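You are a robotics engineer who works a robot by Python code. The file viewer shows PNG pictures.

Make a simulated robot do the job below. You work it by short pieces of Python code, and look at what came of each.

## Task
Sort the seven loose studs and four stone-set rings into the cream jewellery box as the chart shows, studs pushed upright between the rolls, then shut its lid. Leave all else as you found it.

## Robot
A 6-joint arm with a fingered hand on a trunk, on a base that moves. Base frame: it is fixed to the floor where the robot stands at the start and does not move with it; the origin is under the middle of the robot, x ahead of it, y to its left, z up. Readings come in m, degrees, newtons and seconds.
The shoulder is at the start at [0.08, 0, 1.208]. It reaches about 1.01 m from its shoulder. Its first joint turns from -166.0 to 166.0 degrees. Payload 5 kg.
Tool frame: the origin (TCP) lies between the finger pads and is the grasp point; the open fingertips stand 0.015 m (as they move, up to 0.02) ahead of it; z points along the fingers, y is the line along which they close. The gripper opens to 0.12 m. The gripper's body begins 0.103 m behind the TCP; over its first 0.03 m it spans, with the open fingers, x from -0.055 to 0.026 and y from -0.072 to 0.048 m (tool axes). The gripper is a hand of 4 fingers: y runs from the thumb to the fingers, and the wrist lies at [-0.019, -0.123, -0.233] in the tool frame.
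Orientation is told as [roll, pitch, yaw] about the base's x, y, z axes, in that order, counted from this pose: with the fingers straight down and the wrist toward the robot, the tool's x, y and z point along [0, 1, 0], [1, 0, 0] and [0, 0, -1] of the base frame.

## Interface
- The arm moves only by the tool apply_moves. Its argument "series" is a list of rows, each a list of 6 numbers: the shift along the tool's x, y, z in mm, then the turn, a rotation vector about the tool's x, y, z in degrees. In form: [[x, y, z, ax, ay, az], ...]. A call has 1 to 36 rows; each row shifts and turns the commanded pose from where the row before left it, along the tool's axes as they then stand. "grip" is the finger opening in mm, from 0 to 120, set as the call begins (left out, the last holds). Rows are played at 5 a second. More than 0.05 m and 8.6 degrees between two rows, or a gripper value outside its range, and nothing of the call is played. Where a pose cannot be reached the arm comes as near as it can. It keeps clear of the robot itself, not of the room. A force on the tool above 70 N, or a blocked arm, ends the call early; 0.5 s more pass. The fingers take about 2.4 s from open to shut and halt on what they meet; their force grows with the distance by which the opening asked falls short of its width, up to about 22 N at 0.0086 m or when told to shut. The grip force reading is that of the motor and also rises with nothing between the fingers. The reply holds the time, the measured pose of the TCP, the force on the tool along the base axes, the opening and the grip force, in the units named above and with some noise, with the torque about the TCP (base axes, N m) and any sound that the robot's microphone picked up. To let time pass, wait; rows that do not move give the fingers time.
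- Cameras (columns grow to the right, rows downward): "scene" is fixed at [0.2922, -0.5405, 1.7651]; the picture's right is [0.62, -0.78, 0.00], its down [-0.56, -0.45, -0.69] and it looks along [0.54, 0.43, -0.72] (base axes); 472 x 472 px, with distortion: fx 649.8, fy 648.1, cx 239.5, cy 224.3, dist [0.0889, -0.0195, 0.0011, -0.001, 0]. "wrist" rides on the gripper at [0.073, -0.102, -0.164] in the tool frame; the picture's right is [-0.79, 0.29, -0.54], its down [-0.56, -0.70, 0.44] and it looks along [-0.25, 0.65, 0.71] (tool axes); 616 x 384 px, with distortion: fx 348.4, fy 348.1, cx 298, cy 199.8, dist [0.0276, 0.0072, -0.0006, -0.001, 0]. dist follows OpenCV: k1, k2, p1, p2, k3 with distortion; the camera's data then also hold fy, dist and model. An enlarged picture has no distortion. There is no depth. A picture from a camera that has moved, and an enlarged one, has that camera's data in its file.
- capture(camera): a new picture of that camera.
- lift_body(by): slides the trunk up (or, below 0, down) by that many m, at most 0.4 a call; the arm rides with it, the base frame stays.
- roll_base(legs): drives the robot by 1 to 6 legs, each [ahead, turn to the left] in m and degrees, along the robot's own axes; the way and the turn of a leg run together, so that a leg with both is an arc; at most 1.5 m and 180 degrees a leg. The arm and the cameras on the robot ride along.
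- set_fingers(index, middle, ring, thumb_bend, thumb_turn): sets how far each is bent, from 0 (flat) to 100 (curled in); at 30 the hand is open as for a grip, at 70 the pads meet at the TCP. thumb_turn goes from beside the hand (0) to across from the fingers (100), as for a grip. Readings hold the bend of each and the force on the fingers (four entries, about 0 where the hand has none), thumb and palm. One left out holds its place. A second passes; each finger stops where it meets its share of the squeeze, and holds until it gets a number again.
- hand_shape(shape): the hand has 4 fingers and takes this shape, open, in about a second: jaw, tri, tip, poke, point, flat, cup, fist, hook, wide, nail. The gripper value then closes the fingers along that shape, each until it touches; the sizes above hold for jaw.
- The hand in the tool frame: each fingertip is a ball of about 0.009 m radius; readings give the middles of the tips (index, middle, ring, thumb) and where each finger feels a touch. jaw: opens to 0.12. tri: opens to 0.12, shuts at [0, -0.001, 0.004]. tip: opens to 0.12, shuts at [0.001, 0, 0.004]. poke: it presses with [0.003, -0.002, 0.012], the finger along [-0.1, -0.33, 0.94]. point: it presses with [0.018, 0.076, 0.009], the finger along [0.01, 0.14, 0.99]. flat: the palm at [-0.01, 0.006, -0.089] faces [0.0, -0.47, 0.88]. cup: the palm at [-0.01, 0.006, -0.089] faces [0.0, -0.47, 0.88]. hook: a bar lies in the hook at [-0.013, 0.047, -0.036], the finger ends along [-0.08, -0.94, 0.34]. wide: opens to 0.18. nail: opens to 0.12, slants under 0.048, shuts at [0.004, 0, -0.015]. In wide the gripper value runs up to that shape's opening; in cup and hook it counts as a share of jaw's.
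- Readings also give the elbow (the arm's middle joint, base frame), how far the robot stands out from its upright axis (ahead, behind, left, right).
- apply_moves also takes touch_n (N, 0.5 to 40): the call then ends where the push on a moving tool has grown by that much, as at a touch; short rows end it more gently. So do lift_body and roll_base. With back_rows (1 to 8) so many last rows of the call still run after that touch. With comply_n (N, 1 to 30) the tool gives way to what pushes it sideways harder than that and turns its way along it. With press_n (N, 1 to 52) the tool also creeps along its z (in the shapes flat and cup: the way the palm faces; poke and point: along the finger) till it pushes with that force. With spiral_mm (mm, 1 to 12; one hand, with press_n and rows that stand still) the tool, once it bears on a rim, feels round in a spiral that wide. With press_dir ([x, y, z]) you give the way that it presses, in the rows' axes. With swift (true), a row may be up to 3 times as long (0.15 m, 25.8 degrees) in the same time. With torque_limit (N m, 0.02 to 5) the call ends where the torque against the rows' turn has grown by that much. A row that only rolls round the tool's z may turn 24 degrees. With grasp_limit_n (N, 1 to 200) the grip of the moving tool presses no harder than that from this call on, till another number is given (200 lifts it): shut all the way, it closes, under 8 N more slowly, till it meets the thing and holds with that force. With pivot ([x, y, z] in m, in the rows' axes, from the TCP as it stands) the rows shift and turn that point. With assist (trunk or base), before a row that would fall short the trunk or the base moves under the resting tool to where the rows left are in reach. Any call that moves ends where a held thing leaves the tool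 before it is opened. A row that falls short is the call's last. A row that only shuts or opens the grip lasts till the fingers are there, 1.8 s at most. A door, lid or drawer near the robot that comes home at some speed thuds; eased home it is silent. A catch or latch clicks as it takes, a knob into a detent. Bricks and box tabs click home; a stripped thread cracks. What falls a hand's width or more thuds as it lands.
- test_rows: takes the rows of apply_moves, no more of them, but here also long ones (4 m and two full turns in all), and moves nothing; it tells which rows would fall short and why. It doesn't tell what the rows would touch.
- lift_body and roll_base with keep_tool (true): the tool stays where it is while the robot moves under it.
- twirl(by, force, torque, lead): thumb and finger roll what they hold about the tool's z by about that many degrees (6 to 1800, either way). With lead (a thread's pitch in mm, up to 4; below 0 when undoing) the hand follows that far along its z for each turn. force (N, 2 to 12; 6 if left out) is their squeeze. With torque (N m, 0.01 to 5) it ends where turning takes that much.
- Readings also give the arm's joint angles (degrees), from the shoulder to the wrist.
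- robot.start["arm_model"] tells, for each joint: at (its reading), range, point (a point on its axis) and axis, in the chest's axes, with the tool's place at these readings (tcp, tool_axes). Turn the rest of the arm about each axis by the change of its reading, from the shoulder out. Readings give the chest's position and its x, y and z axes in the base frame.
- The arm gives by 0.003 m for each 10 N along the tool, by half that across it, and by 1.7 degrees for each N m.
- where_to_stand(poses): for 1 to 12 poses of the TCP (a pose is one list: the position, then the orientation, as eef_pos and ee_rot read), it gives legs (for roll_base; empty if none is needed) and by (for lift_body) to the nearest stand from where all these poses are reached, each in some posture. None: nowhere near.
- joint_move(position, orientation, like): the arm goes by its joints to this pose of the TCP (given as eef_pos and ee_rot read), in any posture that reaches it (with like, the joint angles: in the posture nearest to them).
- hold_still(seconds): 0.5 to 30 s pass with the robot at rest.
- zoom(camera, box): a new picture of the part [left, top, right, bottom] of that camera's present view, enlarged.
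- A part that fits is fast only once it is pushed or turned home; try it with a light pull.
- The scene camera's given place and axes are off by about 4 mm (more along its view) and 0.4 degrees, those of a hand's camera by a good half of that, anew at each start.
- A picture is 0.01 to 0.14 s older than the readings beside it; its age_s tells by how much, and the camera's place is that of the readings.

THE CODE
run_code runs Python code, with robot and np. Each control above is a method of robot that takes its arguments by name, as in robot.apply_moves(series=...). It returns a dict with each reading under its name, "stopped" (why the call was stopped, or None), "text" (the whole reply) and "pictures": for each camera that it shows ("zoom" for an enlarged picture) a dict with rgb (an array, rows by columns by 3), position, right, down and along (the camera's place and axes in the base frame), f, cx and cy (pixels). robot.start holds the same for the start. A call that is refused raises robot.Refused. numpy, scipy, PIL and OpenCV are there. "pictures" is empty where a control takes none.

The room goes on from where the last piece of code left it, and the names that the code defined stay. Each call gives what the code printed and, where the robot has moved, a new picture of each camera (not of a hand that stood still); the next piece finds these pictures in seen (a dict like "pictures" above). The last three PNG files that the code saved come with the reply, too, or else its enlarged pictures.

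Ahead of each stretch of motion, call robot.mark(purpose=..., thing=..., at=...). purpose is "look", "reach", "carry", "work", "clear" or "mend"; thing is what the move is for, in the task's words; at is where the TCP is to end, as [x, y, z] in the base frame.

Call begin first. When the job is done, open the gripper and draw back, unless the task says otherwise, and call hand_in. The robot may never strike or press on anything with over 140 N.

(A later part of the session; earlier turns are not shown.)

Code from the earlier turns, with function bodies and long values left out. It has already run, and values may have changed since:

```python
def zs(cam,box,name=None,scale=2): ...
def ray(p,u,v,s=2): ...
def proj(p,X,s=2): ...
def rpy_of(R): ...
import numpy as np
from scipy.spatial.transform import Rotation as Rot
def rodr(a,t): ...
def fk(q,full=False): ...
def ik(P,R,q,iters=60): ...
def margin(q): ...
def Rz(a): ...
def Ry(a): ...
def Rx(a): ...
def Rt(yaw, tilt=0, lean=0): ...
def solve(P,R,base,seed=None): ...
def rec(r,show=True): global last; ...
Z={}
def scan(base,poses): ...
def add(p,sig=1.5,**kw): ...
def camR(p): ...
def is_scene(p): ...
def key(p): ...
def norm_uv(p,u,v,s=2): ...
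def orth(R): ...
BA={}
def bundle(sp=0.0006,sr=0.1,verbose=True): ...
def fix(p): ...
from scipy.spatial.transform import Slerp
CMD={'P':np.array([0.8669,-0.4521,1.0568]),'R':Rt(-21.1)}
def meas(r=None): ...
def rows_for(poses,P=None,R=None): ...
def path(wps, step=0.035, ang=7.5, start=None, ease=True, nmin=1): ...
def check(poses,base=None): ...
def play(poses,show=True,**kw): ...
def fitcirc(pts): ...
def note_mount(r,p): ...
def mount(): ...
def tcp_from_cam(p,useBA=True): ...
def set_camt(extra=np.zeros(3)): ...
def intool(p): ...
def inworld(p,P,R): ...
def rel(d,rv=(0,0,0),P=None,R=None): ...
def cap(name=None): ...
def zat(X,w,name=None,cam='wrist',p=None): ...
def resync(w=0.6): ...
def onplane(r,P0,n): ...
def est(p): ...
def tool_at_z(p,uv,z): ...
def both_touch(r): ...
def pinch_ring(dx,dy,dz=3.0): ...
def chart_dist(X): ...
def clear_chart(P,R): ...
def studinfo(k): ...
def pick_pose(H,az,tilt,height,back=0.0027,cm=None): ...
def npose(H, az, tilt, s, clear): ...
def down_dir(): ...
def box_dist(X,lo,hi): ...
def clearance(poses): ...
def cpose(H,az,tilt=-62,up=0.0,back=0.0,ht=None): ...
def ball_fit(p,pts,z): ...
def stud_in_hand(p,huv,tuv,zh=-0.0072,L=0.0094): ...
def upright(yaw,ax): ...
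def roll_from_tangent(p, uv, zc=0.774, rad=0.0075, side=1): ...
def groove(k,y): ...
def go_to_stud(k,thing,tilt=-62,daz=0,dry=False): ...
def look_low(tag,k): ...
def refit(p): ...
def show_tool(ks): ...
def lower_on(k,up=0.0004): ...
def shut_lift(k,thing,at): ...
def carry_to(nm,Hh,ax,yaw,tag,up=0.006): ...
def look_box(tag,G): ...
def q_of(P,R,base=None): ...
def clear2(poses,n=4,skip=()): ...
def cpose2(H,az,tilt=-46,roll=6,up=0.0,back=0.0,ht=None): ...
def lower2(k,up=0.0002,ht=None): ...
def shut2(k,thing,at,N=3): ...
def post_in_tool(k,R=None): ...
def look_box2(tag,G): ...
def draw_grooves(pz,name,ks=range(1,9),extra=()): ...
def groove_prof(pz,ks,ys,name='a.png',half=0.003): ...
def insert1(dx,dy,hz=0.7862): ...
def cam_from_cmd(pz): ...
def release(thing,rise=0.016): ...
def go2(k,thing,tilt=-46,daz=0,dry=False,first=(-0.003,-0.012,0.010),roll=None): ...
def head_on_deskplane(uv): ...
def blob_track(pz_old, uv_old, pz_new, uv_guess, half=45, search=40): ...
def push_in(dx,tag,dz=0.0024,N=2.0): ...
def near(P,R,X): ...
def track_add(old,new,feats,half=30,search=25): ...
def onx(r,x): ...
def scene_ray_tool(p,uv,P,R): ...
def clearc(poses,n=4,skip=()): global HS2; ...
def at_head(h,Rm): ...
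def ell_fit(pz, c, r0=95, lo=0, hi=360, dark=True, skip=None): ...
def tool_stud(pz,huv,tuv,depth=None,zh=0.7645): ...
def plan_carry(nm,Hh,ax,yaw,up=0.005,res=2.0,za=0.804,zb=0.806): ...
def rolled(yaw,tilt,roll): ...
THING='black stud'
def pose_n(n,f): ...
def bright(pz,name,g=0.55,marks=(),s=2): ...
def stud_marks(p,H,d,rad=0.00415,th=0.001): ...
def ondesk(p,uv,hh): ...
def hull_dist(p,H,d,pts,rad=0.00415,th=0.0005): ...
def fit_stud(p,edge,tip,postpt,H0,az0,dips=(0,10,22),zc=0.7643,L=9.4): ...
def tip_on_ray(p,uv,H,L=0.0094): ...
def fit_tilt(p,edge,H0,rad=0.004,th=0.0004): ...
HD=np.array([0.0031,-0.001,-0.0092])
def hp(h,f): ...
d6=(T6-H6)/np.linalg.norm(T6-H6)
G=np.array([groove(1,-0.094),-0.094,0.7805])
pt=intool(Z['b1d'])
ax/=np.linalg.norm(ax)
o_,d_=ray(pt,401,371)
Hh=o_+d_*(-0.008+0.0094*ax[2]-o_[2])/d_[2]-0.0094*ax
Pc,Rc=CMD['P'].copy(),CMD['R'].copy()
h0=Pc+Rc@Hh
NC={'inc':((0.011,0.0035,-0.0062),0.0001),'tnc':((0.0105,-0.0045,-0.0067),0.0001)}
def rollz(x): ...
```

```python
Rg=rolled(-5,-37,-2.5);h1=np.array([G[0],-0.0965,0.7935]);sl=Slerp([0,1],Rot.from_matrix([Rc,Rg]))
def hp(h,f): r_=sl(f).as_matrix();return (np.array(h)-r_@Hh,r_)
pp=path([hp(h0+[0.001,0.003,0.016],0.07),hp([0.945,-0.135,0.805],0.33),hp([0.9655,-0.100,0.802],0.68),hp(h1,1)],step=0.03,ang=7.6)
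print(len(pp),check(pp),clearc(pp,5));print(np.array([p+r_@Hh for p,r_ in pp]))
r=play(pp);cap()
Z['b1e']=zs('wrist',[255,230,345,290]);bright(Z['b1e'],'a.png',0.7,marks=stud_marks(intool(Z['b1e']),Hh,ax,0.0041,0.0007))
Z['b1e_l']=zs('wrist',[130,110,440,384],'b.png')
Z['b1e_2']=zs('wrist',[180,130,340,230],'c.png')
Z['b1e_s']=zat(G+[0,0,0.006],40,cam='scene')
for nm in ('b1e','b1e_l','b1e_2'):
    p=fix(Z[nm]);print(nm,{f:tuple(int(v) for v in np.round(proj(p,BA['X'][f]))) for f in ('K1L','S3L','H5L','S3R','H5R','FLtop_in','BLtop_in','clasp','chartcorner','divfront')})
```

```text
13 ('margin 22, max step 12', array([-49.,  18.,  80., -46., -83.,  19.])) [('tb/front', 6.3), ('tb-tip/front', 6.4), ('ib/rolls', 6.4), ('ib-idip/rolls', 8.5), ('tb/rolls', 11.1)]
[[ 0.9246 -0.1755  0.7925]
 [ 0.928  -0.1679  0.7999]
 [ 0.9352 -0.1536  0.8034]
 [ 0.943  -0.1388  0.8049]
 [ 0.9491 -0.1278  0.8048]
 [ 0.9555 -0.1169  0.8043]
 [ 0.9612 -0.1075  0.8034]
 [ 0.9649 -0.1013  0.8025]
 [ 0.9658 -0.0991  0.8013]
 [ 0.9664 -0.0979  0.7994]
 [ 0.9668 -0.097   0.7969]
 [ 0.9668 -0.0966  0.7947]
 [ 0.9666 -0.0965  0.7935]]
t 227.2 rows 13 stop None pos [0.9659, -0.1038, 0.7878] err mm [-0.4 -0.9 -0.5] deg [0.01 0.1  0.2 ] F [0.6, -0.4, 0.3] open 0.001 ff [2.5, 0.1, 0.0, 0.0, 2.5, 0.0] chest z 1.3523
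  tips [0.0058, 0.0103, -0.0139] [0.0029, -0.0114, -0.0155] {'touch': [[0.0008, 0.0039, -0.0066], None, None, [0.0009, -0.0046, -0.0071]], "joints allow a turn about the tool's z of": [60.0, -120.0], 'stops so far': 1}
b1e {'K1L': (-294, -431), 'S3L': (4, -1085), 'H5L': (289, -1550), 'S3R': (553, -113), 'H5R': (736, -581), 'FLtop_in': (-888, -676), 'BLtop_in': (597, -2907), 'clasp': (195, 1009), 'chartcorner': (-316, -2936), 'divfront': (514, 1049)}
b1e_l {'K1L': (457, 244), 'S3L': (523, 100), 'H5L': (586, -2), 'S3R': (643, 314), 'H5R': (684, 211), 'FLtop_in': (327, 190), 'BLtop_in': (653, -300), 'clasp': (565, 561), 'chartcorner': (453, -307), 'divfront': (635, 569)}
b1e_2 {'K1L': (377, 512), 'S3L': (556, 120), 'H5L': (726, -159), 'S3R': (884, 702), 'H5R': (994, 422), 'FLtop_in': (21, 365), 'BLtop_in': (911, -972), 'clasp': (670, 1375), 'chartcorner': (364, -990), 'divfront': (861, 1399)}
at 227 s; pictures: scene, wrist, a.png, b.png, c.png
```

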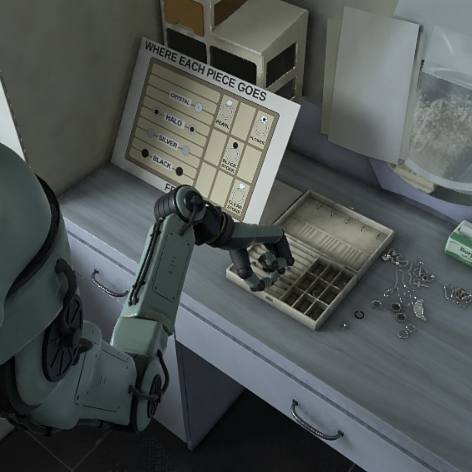

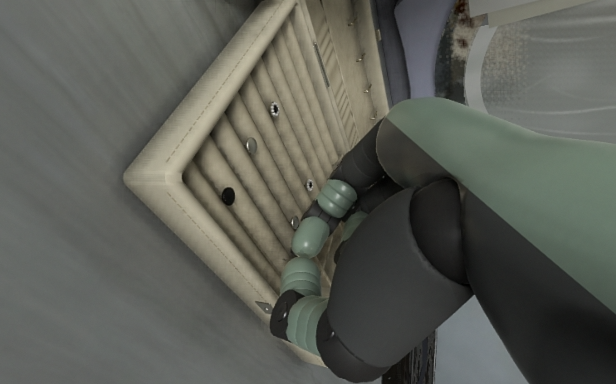

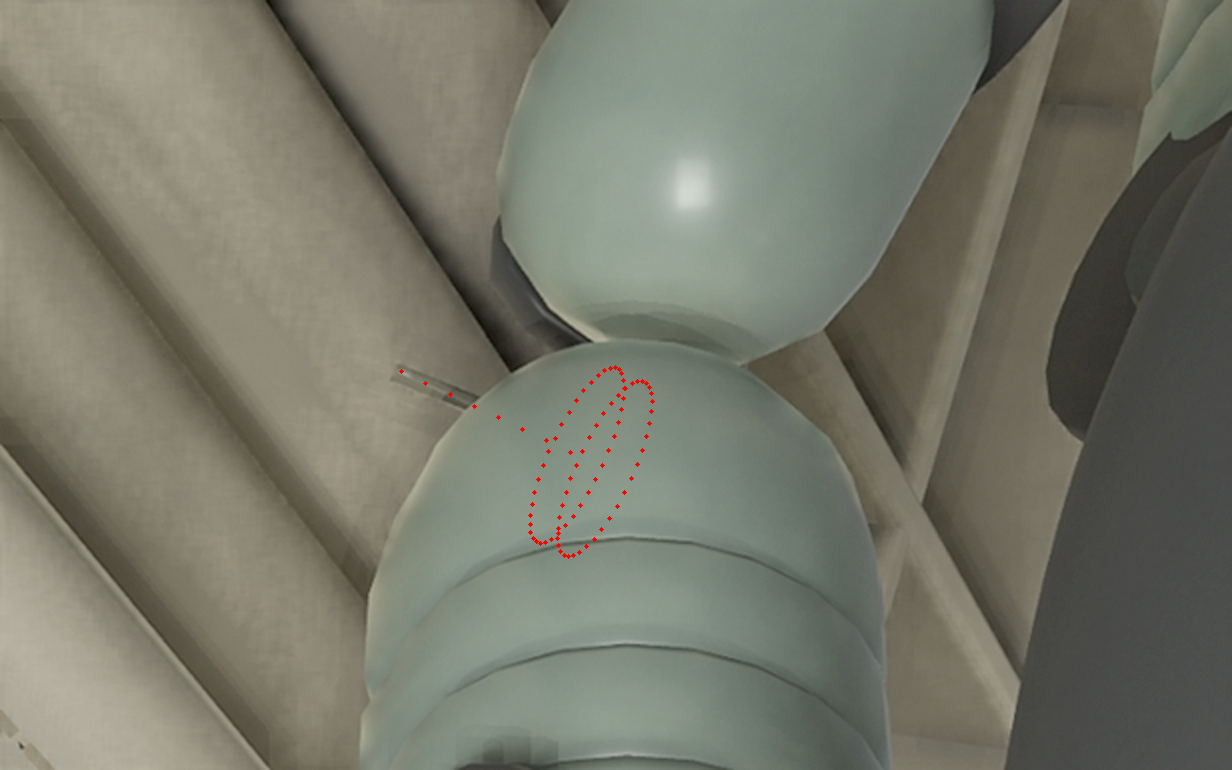

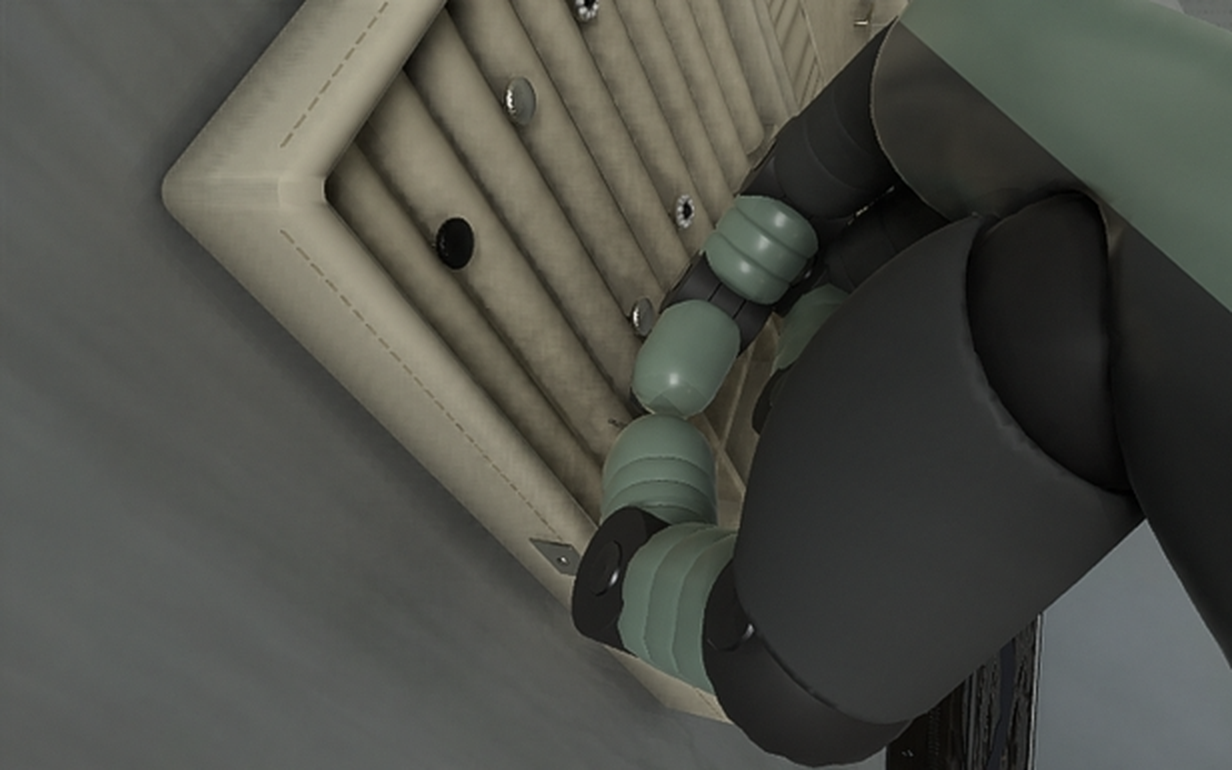

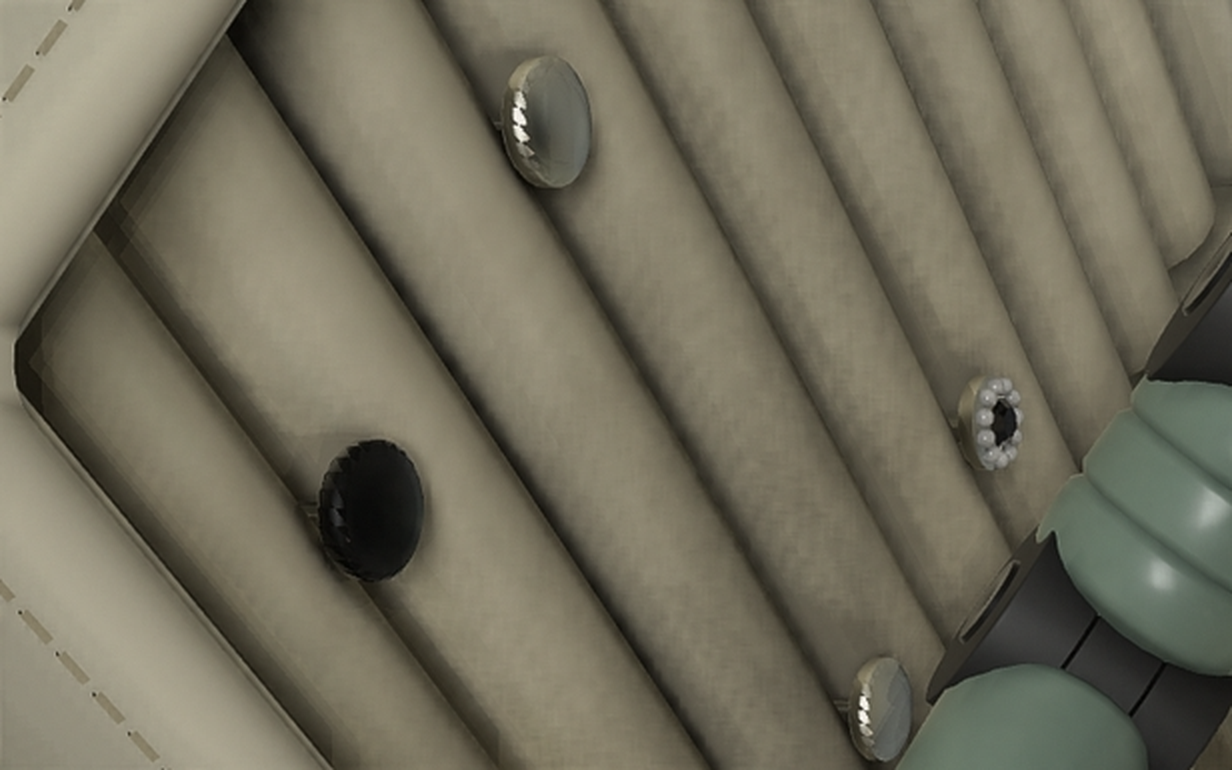

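```python
add(Z['b1e_2'],sig=2,K1L=(371,510),S3L=(547,121),S3R=(881,708),H5R=(991,423));add(Z['b1e_2'],sig=6,FLtop_in=(14,368));add(Z['b1e_l'],sig=1.5,clasp=(563,560))
P_old=CMD['P'].copy();refit(Z['b1e']);print('moved',CMD['P']-P_old,meas()[0])
for f,k in (('K1L',1),('S3L',3),('S3R',3),('H5R',5)): print(f,BA['X'][f],round(groove(k,BA['X'][f][1]),4))
pt=intool(Z['b1e'])
for z in (-0.007,-0.008,-0.009):
    o_,d_=ray(pt,396,373);Hx=o_+d_*(z+0.0094*ax[2]-o_[2])/d_[2]-0.0094*ax;print(Hx,CMD['P']+CMD['R']@Hx,CMD['P']+CMD['R']@(Hx+0.0094*ax))
p=fix(Z['b1e'])
for uv in ((5,125),(180,360),(365,597)): print('roll 1',roll_from_tangent(p,uv,zc=0.773,side=1),groove(1,-0.09)-0.00765)
for uv in ((268,5),(400,205),(510,370)): print('roll 2',roll_from_tangent(p,uv,zc=0.773,side=1),groove(2,-0.09)-0.00765)
bright(Z['b1e_s'],'a.png',0.7)
```

```text
['rms 0.5091439846505716']
pose [ 0.9666 -0.1009  0.7883] [-37.1   2.7  -4.9] noise [ 0.36 -0.    0.04  0.03  0.    0.  ]
moved [0.0003 0.0019 0.    ] [ 0.9659 -0.1038  0.7878]
K1L [ 0.9654 -0.0339  0.781 ] 0.9659
S3L [ 0.9962 -0.0309  0.7809] 0.9965
S3R [ 0.9968 -0.0941  0.7811] 0.9972
H5R [ 1.0272 -0.0933  0.7814] 1.0278
[ 0.0017 -0.0001 -0.007 ] [ 0.9672 -0.0954  0.7928] [ 0.9668 -0.0886  0.7863]
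[ 0.0021 -0.0007 -0.008 ] [ 0.9667 -0.0944  0.7934] [ 0.9663 -0.0876  0.7869]
[ 0.0025 -0.0013 -0.009 ] [ 0.9662 -0.0934  0.794 ] [ 0.9658 -0.0866  0.7875]
roll 1 [ 0.9586 -0.0675] 0.958911
roll 1 [ 0.9588 -0.0855] 0.958911
roll 1 [ 0.9593 -0.1071] 0.958911
roll 2 [ 0.9745 -0.0804] 0.9742109999999999
roll 2 [ 0.9747 -0.0967] 0.9742109999999999
roll 2 [ 0.975  -0.1116] 0.9742109999999999
at 227 s; pictures: a.png
```

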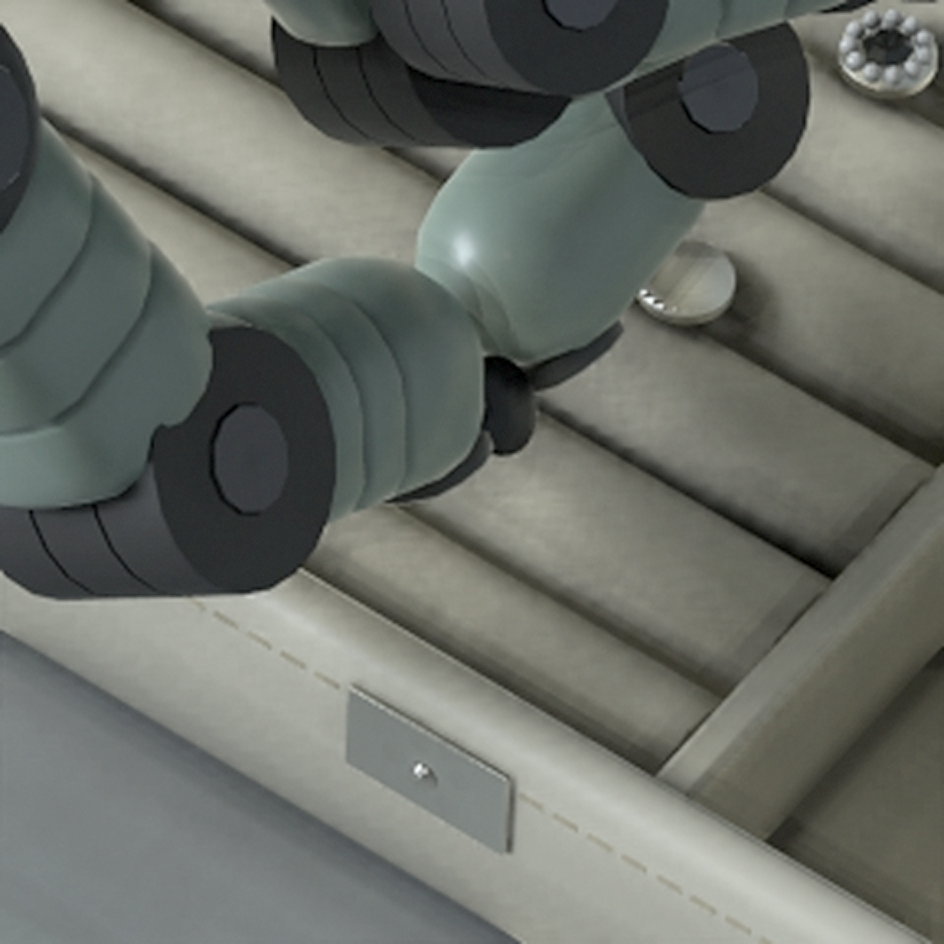

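```python
o_,d_=ray(pt,396,373);Hh=o_+d_*(-0.008+0.0094*ax[2]-o_[2])/d_[2]-0.0094*ax
Pc,Rc=CMD['P'].copy(),CMD['R'].copy();h0=Pc+Rc@Hh;h1=np.array([0.9665,-0.0965,0.7868])
print('scene px of head',proj(fix(Z['b1e_s']),h0))
robot.mark(purpose='work',thing=THING,at=[round(float(v),4) for v in Pc+h1-h0])
r=play([(Pc+(h1-h0)*[a,a,f],Rc) for a,f in ((0.6,0.35),(1,0.72),(1,0.93),(1,1))]);cap()
Z['b1f']=zs('wrist',[255,230,345,290]);bright(Z['b1f'],'a.png',0.7,marks=stud_marks(intool(Z['b1f']),Hh,ax,0.0041,0.0007))
Z['b1f_2']=zs('wrist',[180,130,340,230],'b.png')
Z['b1f_s']=zat(G+[0,0,0.006],40,'c.png',cam='scene')
track_add('b1e_2','b1f_2',['K1L','S3L','H5R'],half=55,search=30)
```

```text
scene px of head [478.1971 408.8152]
t 228.3 rows 4 stop None pos [0.9677, -0.1061, 0.7821] err mm [ 1.3 -3.1  0.4] deg [ 0.23 -0.14  0.15] F [-0.1, -0.2, 5.0] open 0.0013 ff [8.0, 0.0, 0.1, 0.0, 3.3, 0.0] chest z 1.3524
  tips [0.0058, 0.0103, -0.0139] [0.0029, -0.0114, -0.0155] {'touch': [[0.0059, 0.005, -0.0065], None, None, [0.0021, -0.004, -0.007]], "joints allow a turn about the tool's z of": [60.0, -120.0], 'stops so far': 1}
b1f_2 {'K1L': (425, 468, 0.97), 'S3L': (604, 74, 0.95), 'H5R': (1042, 397, 0.96)}
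at 228 s; pictures: scene, wrist, a.png, b.png, c.png
```

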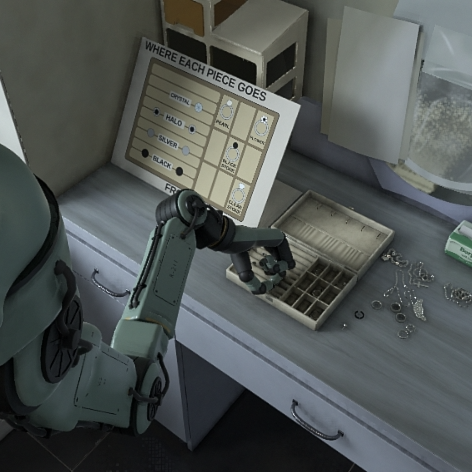

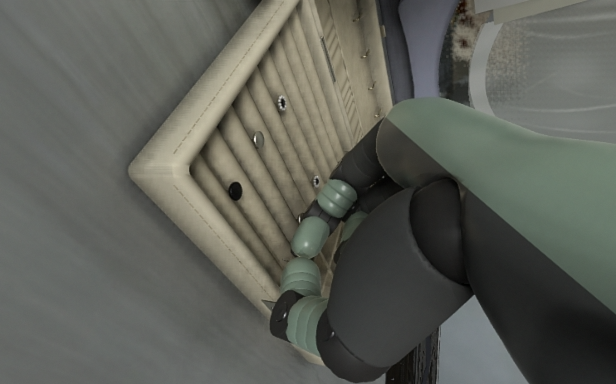

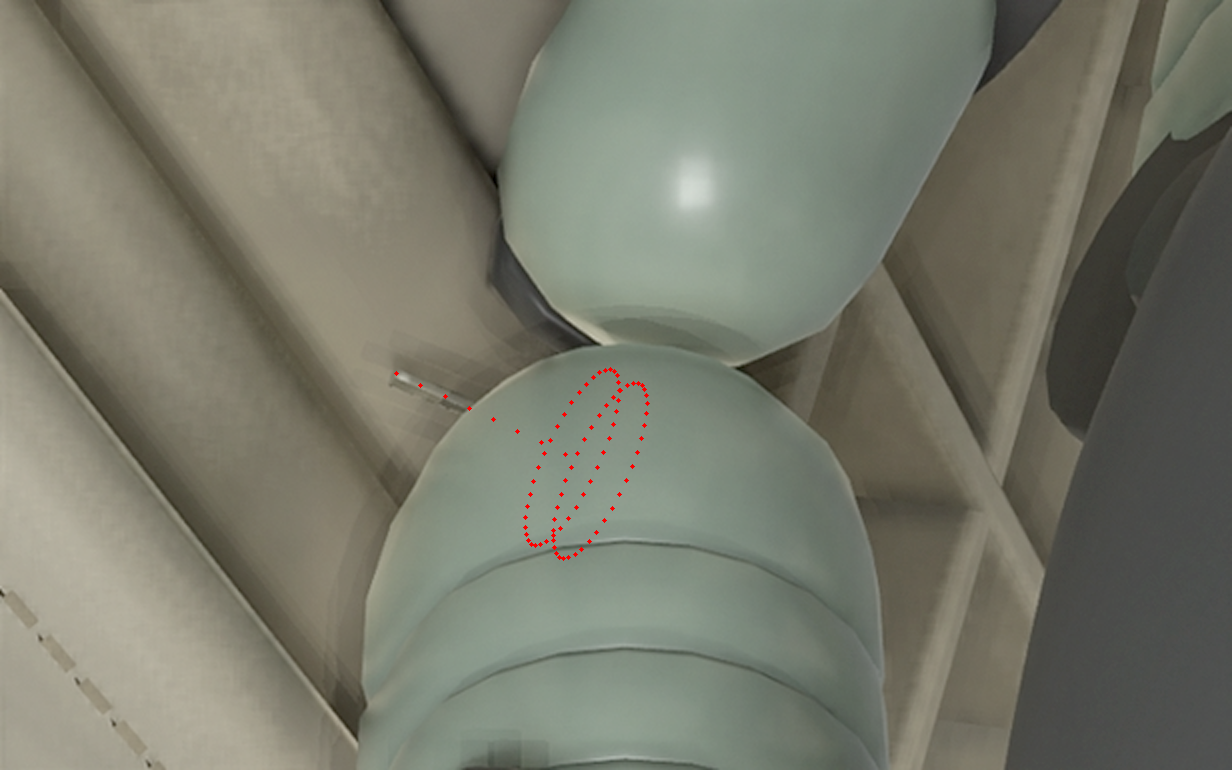

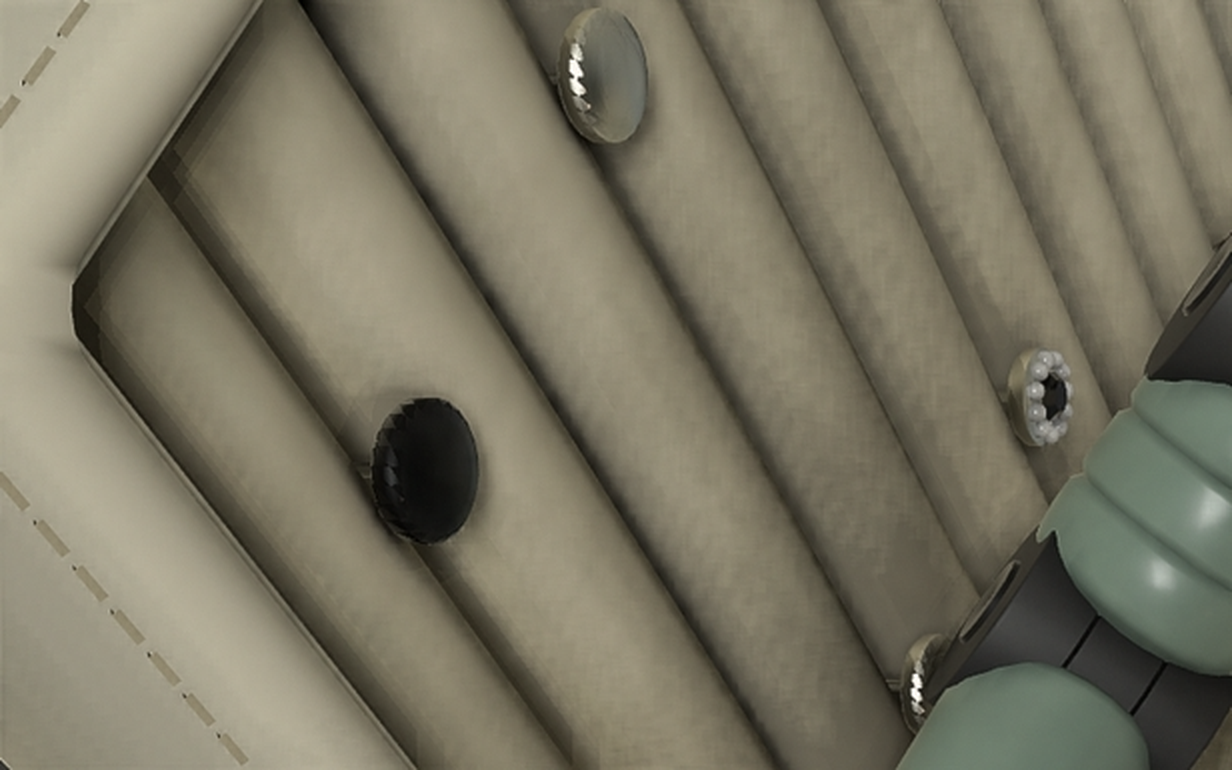

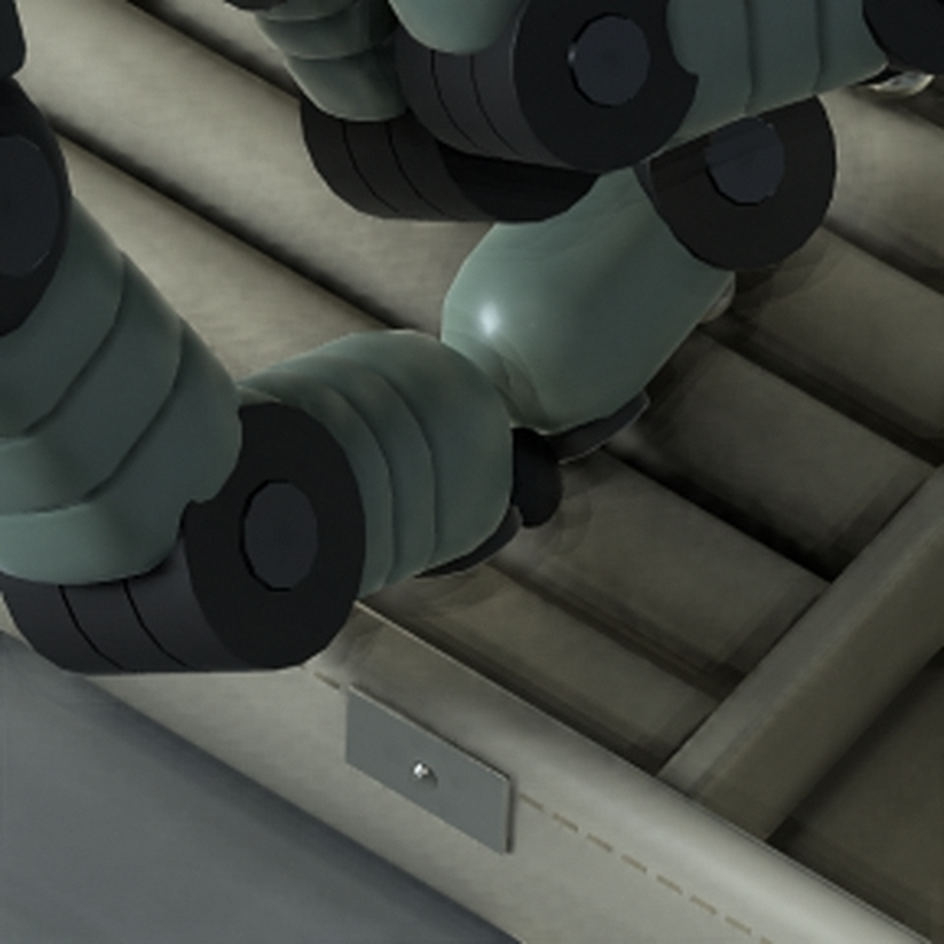

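```python
P_old=CMD['P'].copy();refit(Z['b1f']);print('moved',CMD['P']-P_old,meas()[0])
pt=intool(Z['b1f'])
for z in (-0.007,-0.008):
    o_,d_=ray(pt,394,378);Hx=o_+d_*(z+0.0094*ax[2]-o_[2])/d_[2]-0.0094*ax;print(Hx,CMD['P']+CMD['R']@Hx,CMD['P']+CMD['R']@(Hx+0.0094*ax),proj(fix(Z['b1f_s']),CMD['P']+CMD['R']@Hx))
p=fix(Z['b1f'])
for uv in ((40,10),(220,275),(392,510)): print('roll 1',roll_from_tangent(p,uv,zc=0.773,side=1),groove(1,-0.09)-0.00765)
for uv in ((382,5),(495,180)): print('roll 2',roll_from_tangent(p,uv,zc=0.773,side=1),groove(2,-0.09)-0.00765)
Z['b1f_s2']=zat(G+[0,0,0.006],20,cam='scene');bright(Z['b1f_s2'],'a.png',0.5,marks=stud_marks(fix(Z['b1f_s2']),CMD['P']+CMD['R']@Hx,CMD['R']@ax,0.0041,0.0007))
print(proj(fix(Z['b1e_s']),BA['X']['S3R']),proj(fix(Z['b1e_s']),BA['X']['clasp']))
```

```text
['rms 0.5101646469153376']
pose [ 0.9664 -0.1043  0.7822] [-36.9   2.5  -4.7] noise [ 0.75 -0.03  0.23  0.04  0.01 -0.03]
moved [ 0.     -0.0013  0.0005] [ 0.9677 -0.1061  0.7821]
[ 0.0018 -0.0003 -0.007 ] [ 0.9668 -0.0987  0.7867] [ 0.9664 -0.0919  0.7803] [518.7719 485.4222]
[ 0.0021 -0.0009 -0.008 ] [ 0.9662 -0.0978  0.7873] [ 0.9659 -0.091   0.7809] [505.7739 479.1567]
roll 1 [ 0.9583 -0.062 ] 0.958911
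roll 1 [ 0.9581 -0.0802] 0.958911
roll 1 [ 0.9584 -0.0996] 0.958911
roll 2 [ 0.9744 -0.083 ] 0.9742109999999999
roll 2 [ 0.9747 -0.097 ] 0.9742109999999999
[682.7975 279.9269] [421.0687 774.8928]
at 228 s; pictures: a.png
```

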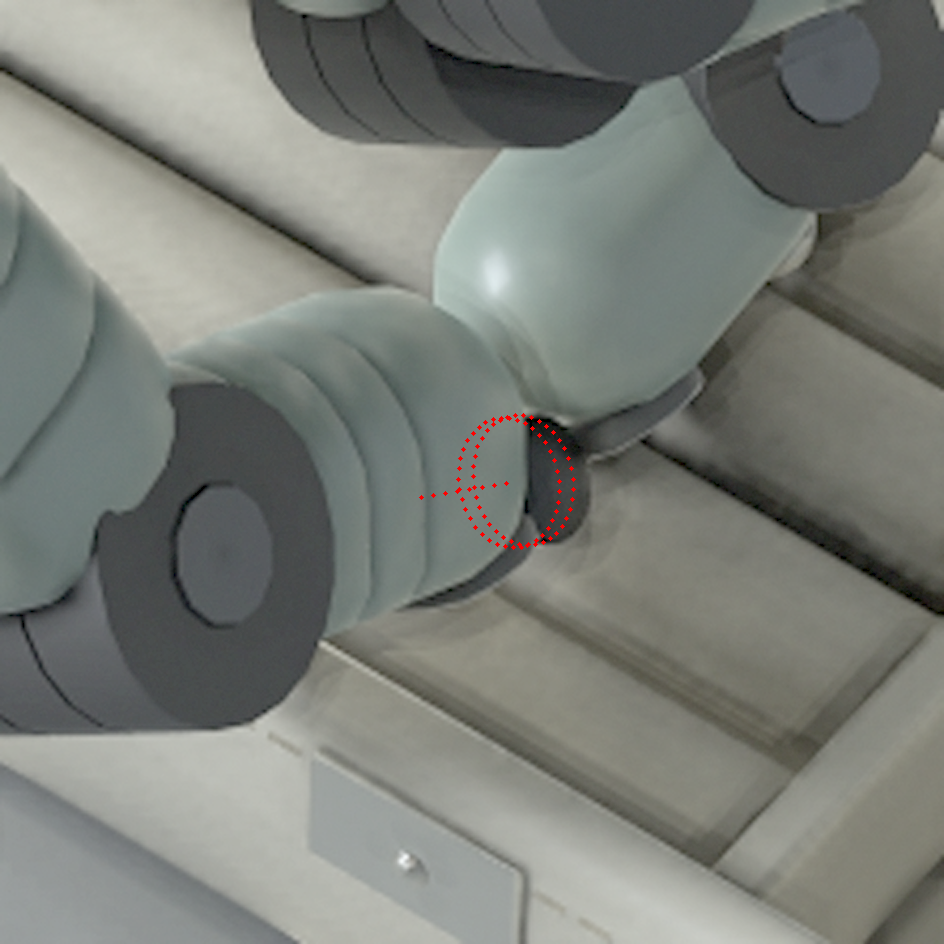

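```python
Pc,Rc=CMD['P'].copy(),CMD['R'].copy()
robot.mark(purpose='clear',thing=THING,at=[round(float(v),4) for v in Pc+[0,0,0.011]])
r=play([(Pc+[0,dy,dz],Rc) for dy,dz in ((0,0.0008),(0,0.001),(0,0.0012),(0,0.002),(0,0.006),(0,0.011))],grip=6);cap()
Z['b1g']=zs('wrist',[255,230,345,290]);bright(Z['b1g'],'a.png',0.7)
Z['b1g_2']=zs('wrist',[180,130,340,230])
Z['b1g_s']=zat(G+[0,0,0.006],40,'b.png',cam='scene')
track_add('b1e_2','b1g_2',['K1L','S3L','H5R','S3R'],half=55,search=30)
```

```text
t 230.8 rows 6 stop None pos [0.9657, -0.1034, 0.7919] err mm [-0.7  0.9 -1.3] deg [-0.06  0.17  0.04] F [0.0, 0.5, 0.6] open 0.0061 ff [0.0, 0.1, 0.0, 0.1, 0.0, 0.0] chest z 1.3523
  tips [0.0047, 0.0133, -0.0145] [0.0033, -0.0127, -0.0162] {"joints allow a turn about the tool's z of": [60.0, -120.0], 'stops so far': 1}
b1g_2 {'K1L': (313, 475, 0.98), 'S3L': (496, 93, 0.97), 'H5R': (952, 403, 0.97), 'S3R': (838, 685, 0.89)}
at 231 s; pictures: scene, wrist, a.png, b.png
```

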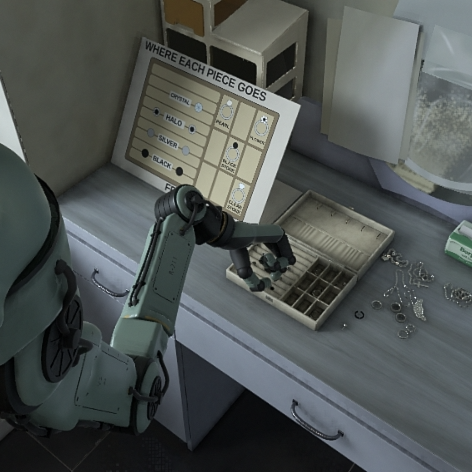

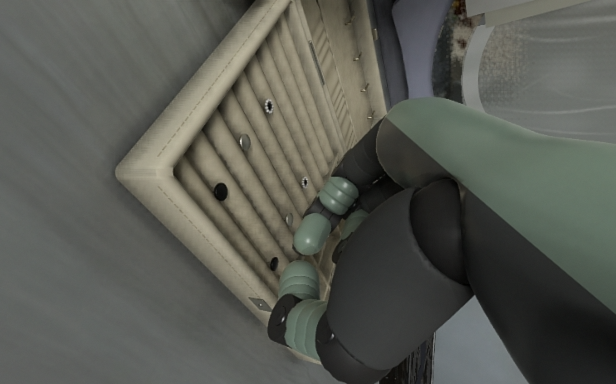

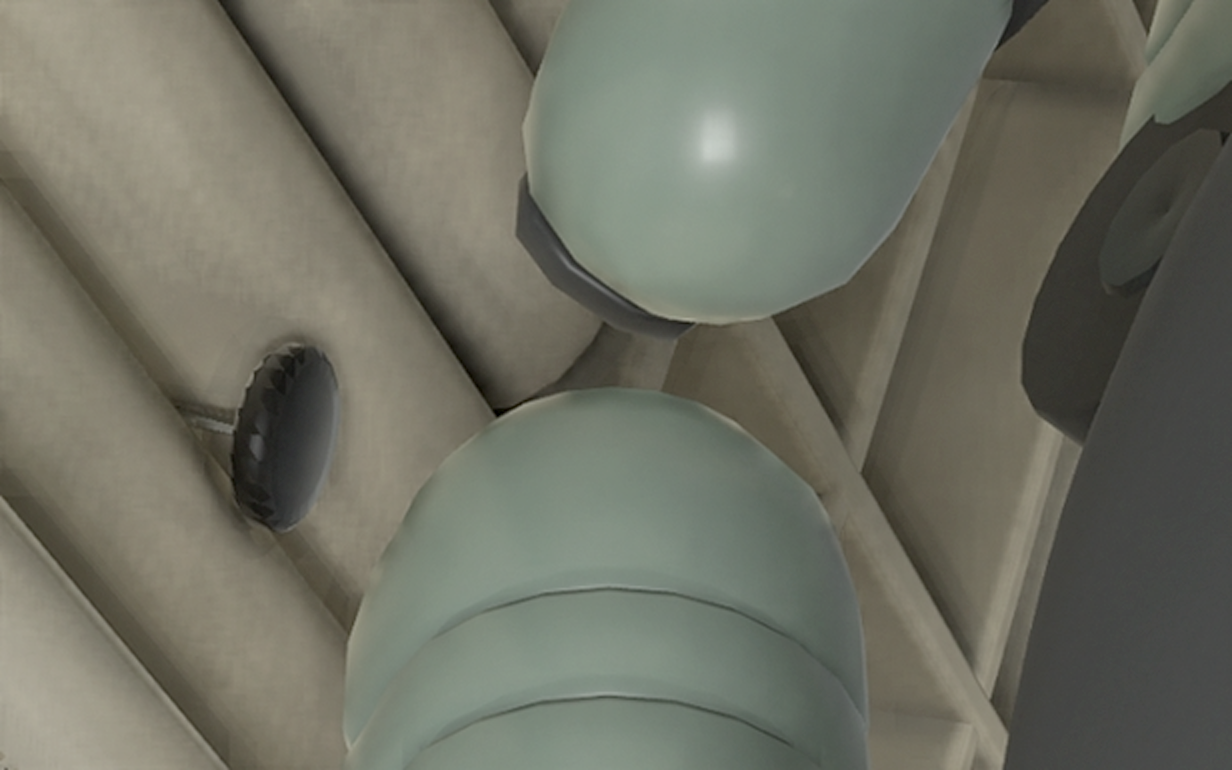

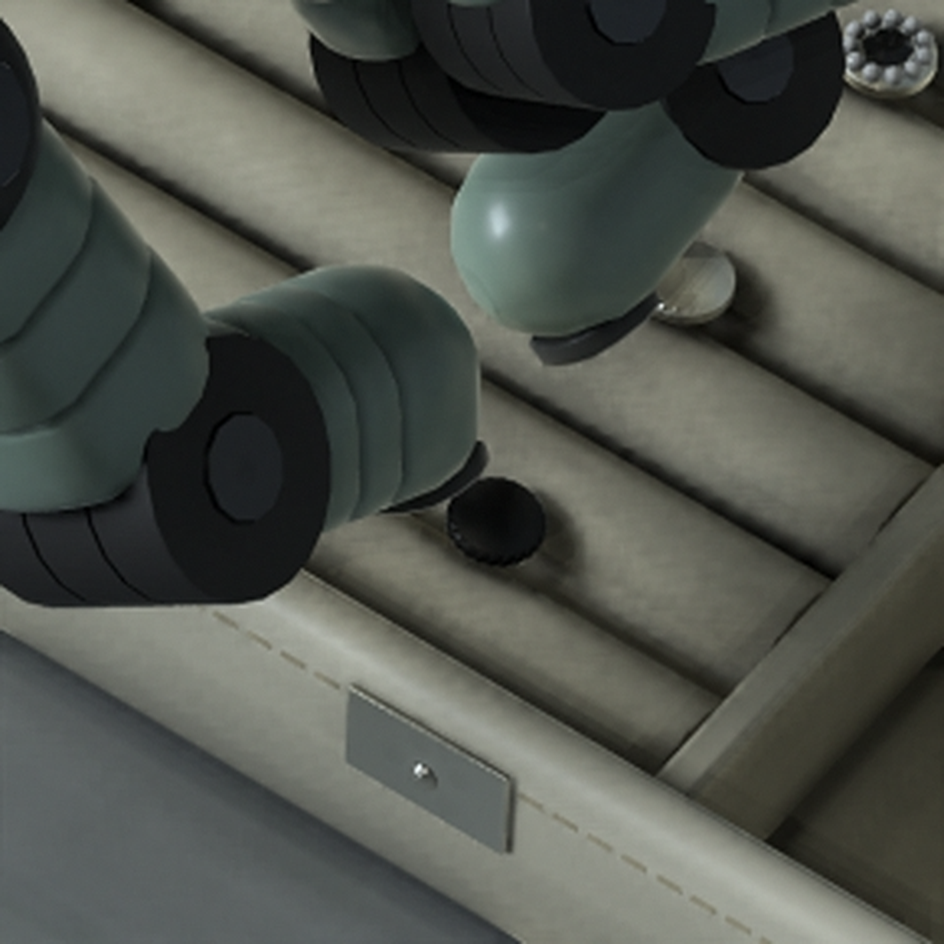

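```python
Z['b1g_3']=zs('wrist',[250,247,298,277]);bright(Z['b1g_3'],'a.png',0.6)
Z['b1g_s2']=zat(G+[0,0,0.001],14,cam='scene');bright(Z['b1g_s2'],'b.png',0.5)
add(Z['b1g'],sig=2,K1R=(285,437));add(Z['b1g_s'],sig=2,K1R=(496,522),S3R=(686,283),H5R=(888,53));BA['X']['K1R']=np.array([0.9665,-0.095,0.7811])
refit(Z['b1g']);print(BA['X']['K1R'])
```

```text
['rms 0.5113997542391293']
pose [ 0.9659 -0.1029  0.7917] [-37.    2.8  -4.7] noise [-0.34 -0.12  0.04  0.04 -0.01 -0.04]
[ 0.966  -0.0971  0.7814]
at 231 s; pictures: a.png, b.png
```

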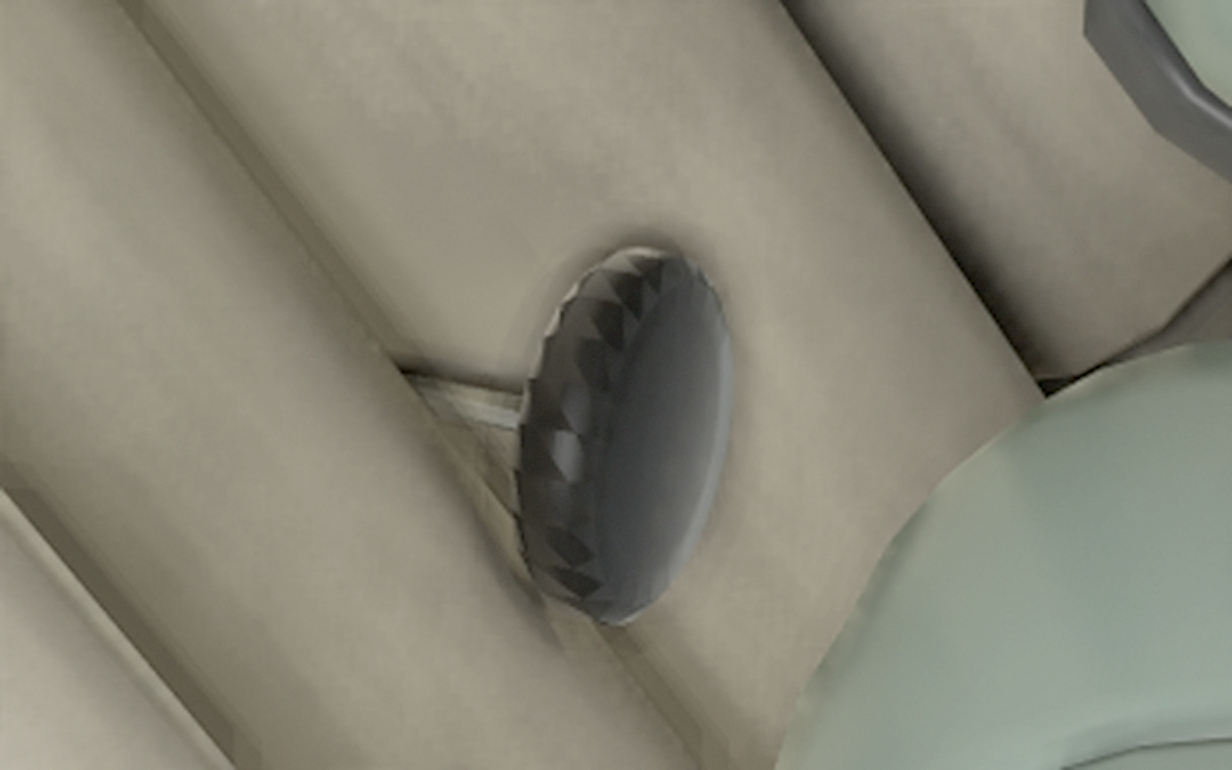

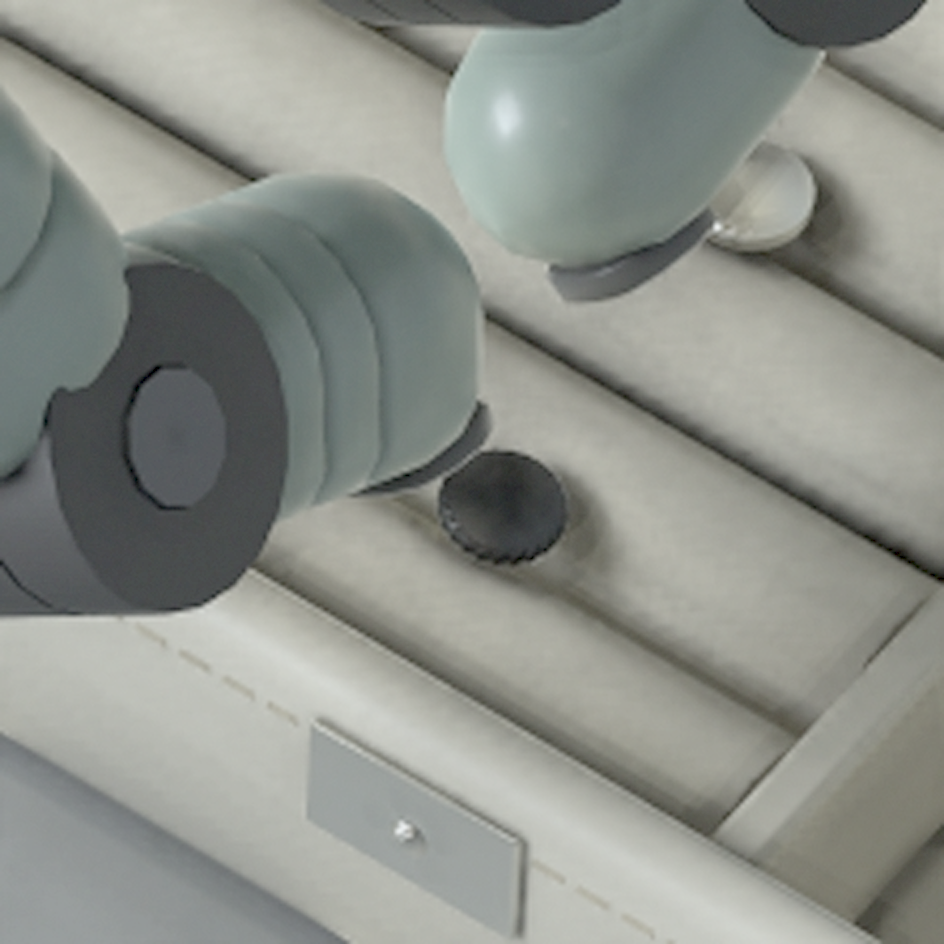

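```python
E1=[(640,247),(680,255),(712,290),(731,350),(732,420),(715,500),(685,565),(650,610),(615,625),(570,605),(535,575),(517,510),(518,430),(530,375),(555,315),(595,268)]
fit_tilt(fix(Z['b1g_3']),E1,BA['X']['K1R'])
fit_tilt(fix(Z['b1g_3']),E1,BA['X']['K1R'],th=0.0005)
E2=[(500,450),(535,457),(560,478),(569,510),(560,542),(535,561),(500,565),(465,552),(443,527),(438,500),(447,473),(470,456)]
fit_tilt(fix(Z['b1g_s2']),E2,BA['X']['K1R'])
Z['b1g_4']=zat(BA['X']['K1L'],48);bright(Z['b1g_4'],'a.png',0.6,marks=stud_marks(fix(Z['b1g_4']),BA['X']['K1L'],[0,0,-1],0.0042,0.0004))
bright(Z['b1g_3'],'b.png',0.6,marks=stud_marks(fix(Z['b1g_3']),BA['X']['K1R'],[0,0,-1],0.0042,0.0004))
Z['b1g_5']=zat(BA['X']['S3R'],48);bright(Z['b1g_5'],'c.png',0.6,marks=stud_marks(fix(Z['b1g_5']),BA['X']['S3R'],[0,0,-1],0.0042,0.0004))
```

```text
H [ 0.9661 -0.0973  0.7814] post lean x 1.6 y 1.5 R 4.13 rms 2.4
H [ 0.9661 -0.0973  0.7814] post lean x 1.1 y 2.9 R 4.10 rms 2.6
H [ 0.9661 -0.0973  0.7814] post lean x 1.0 y 5.7 R 4.15 rms 0.5
at 231 s; pictures: a.png, b.png, c.png
```

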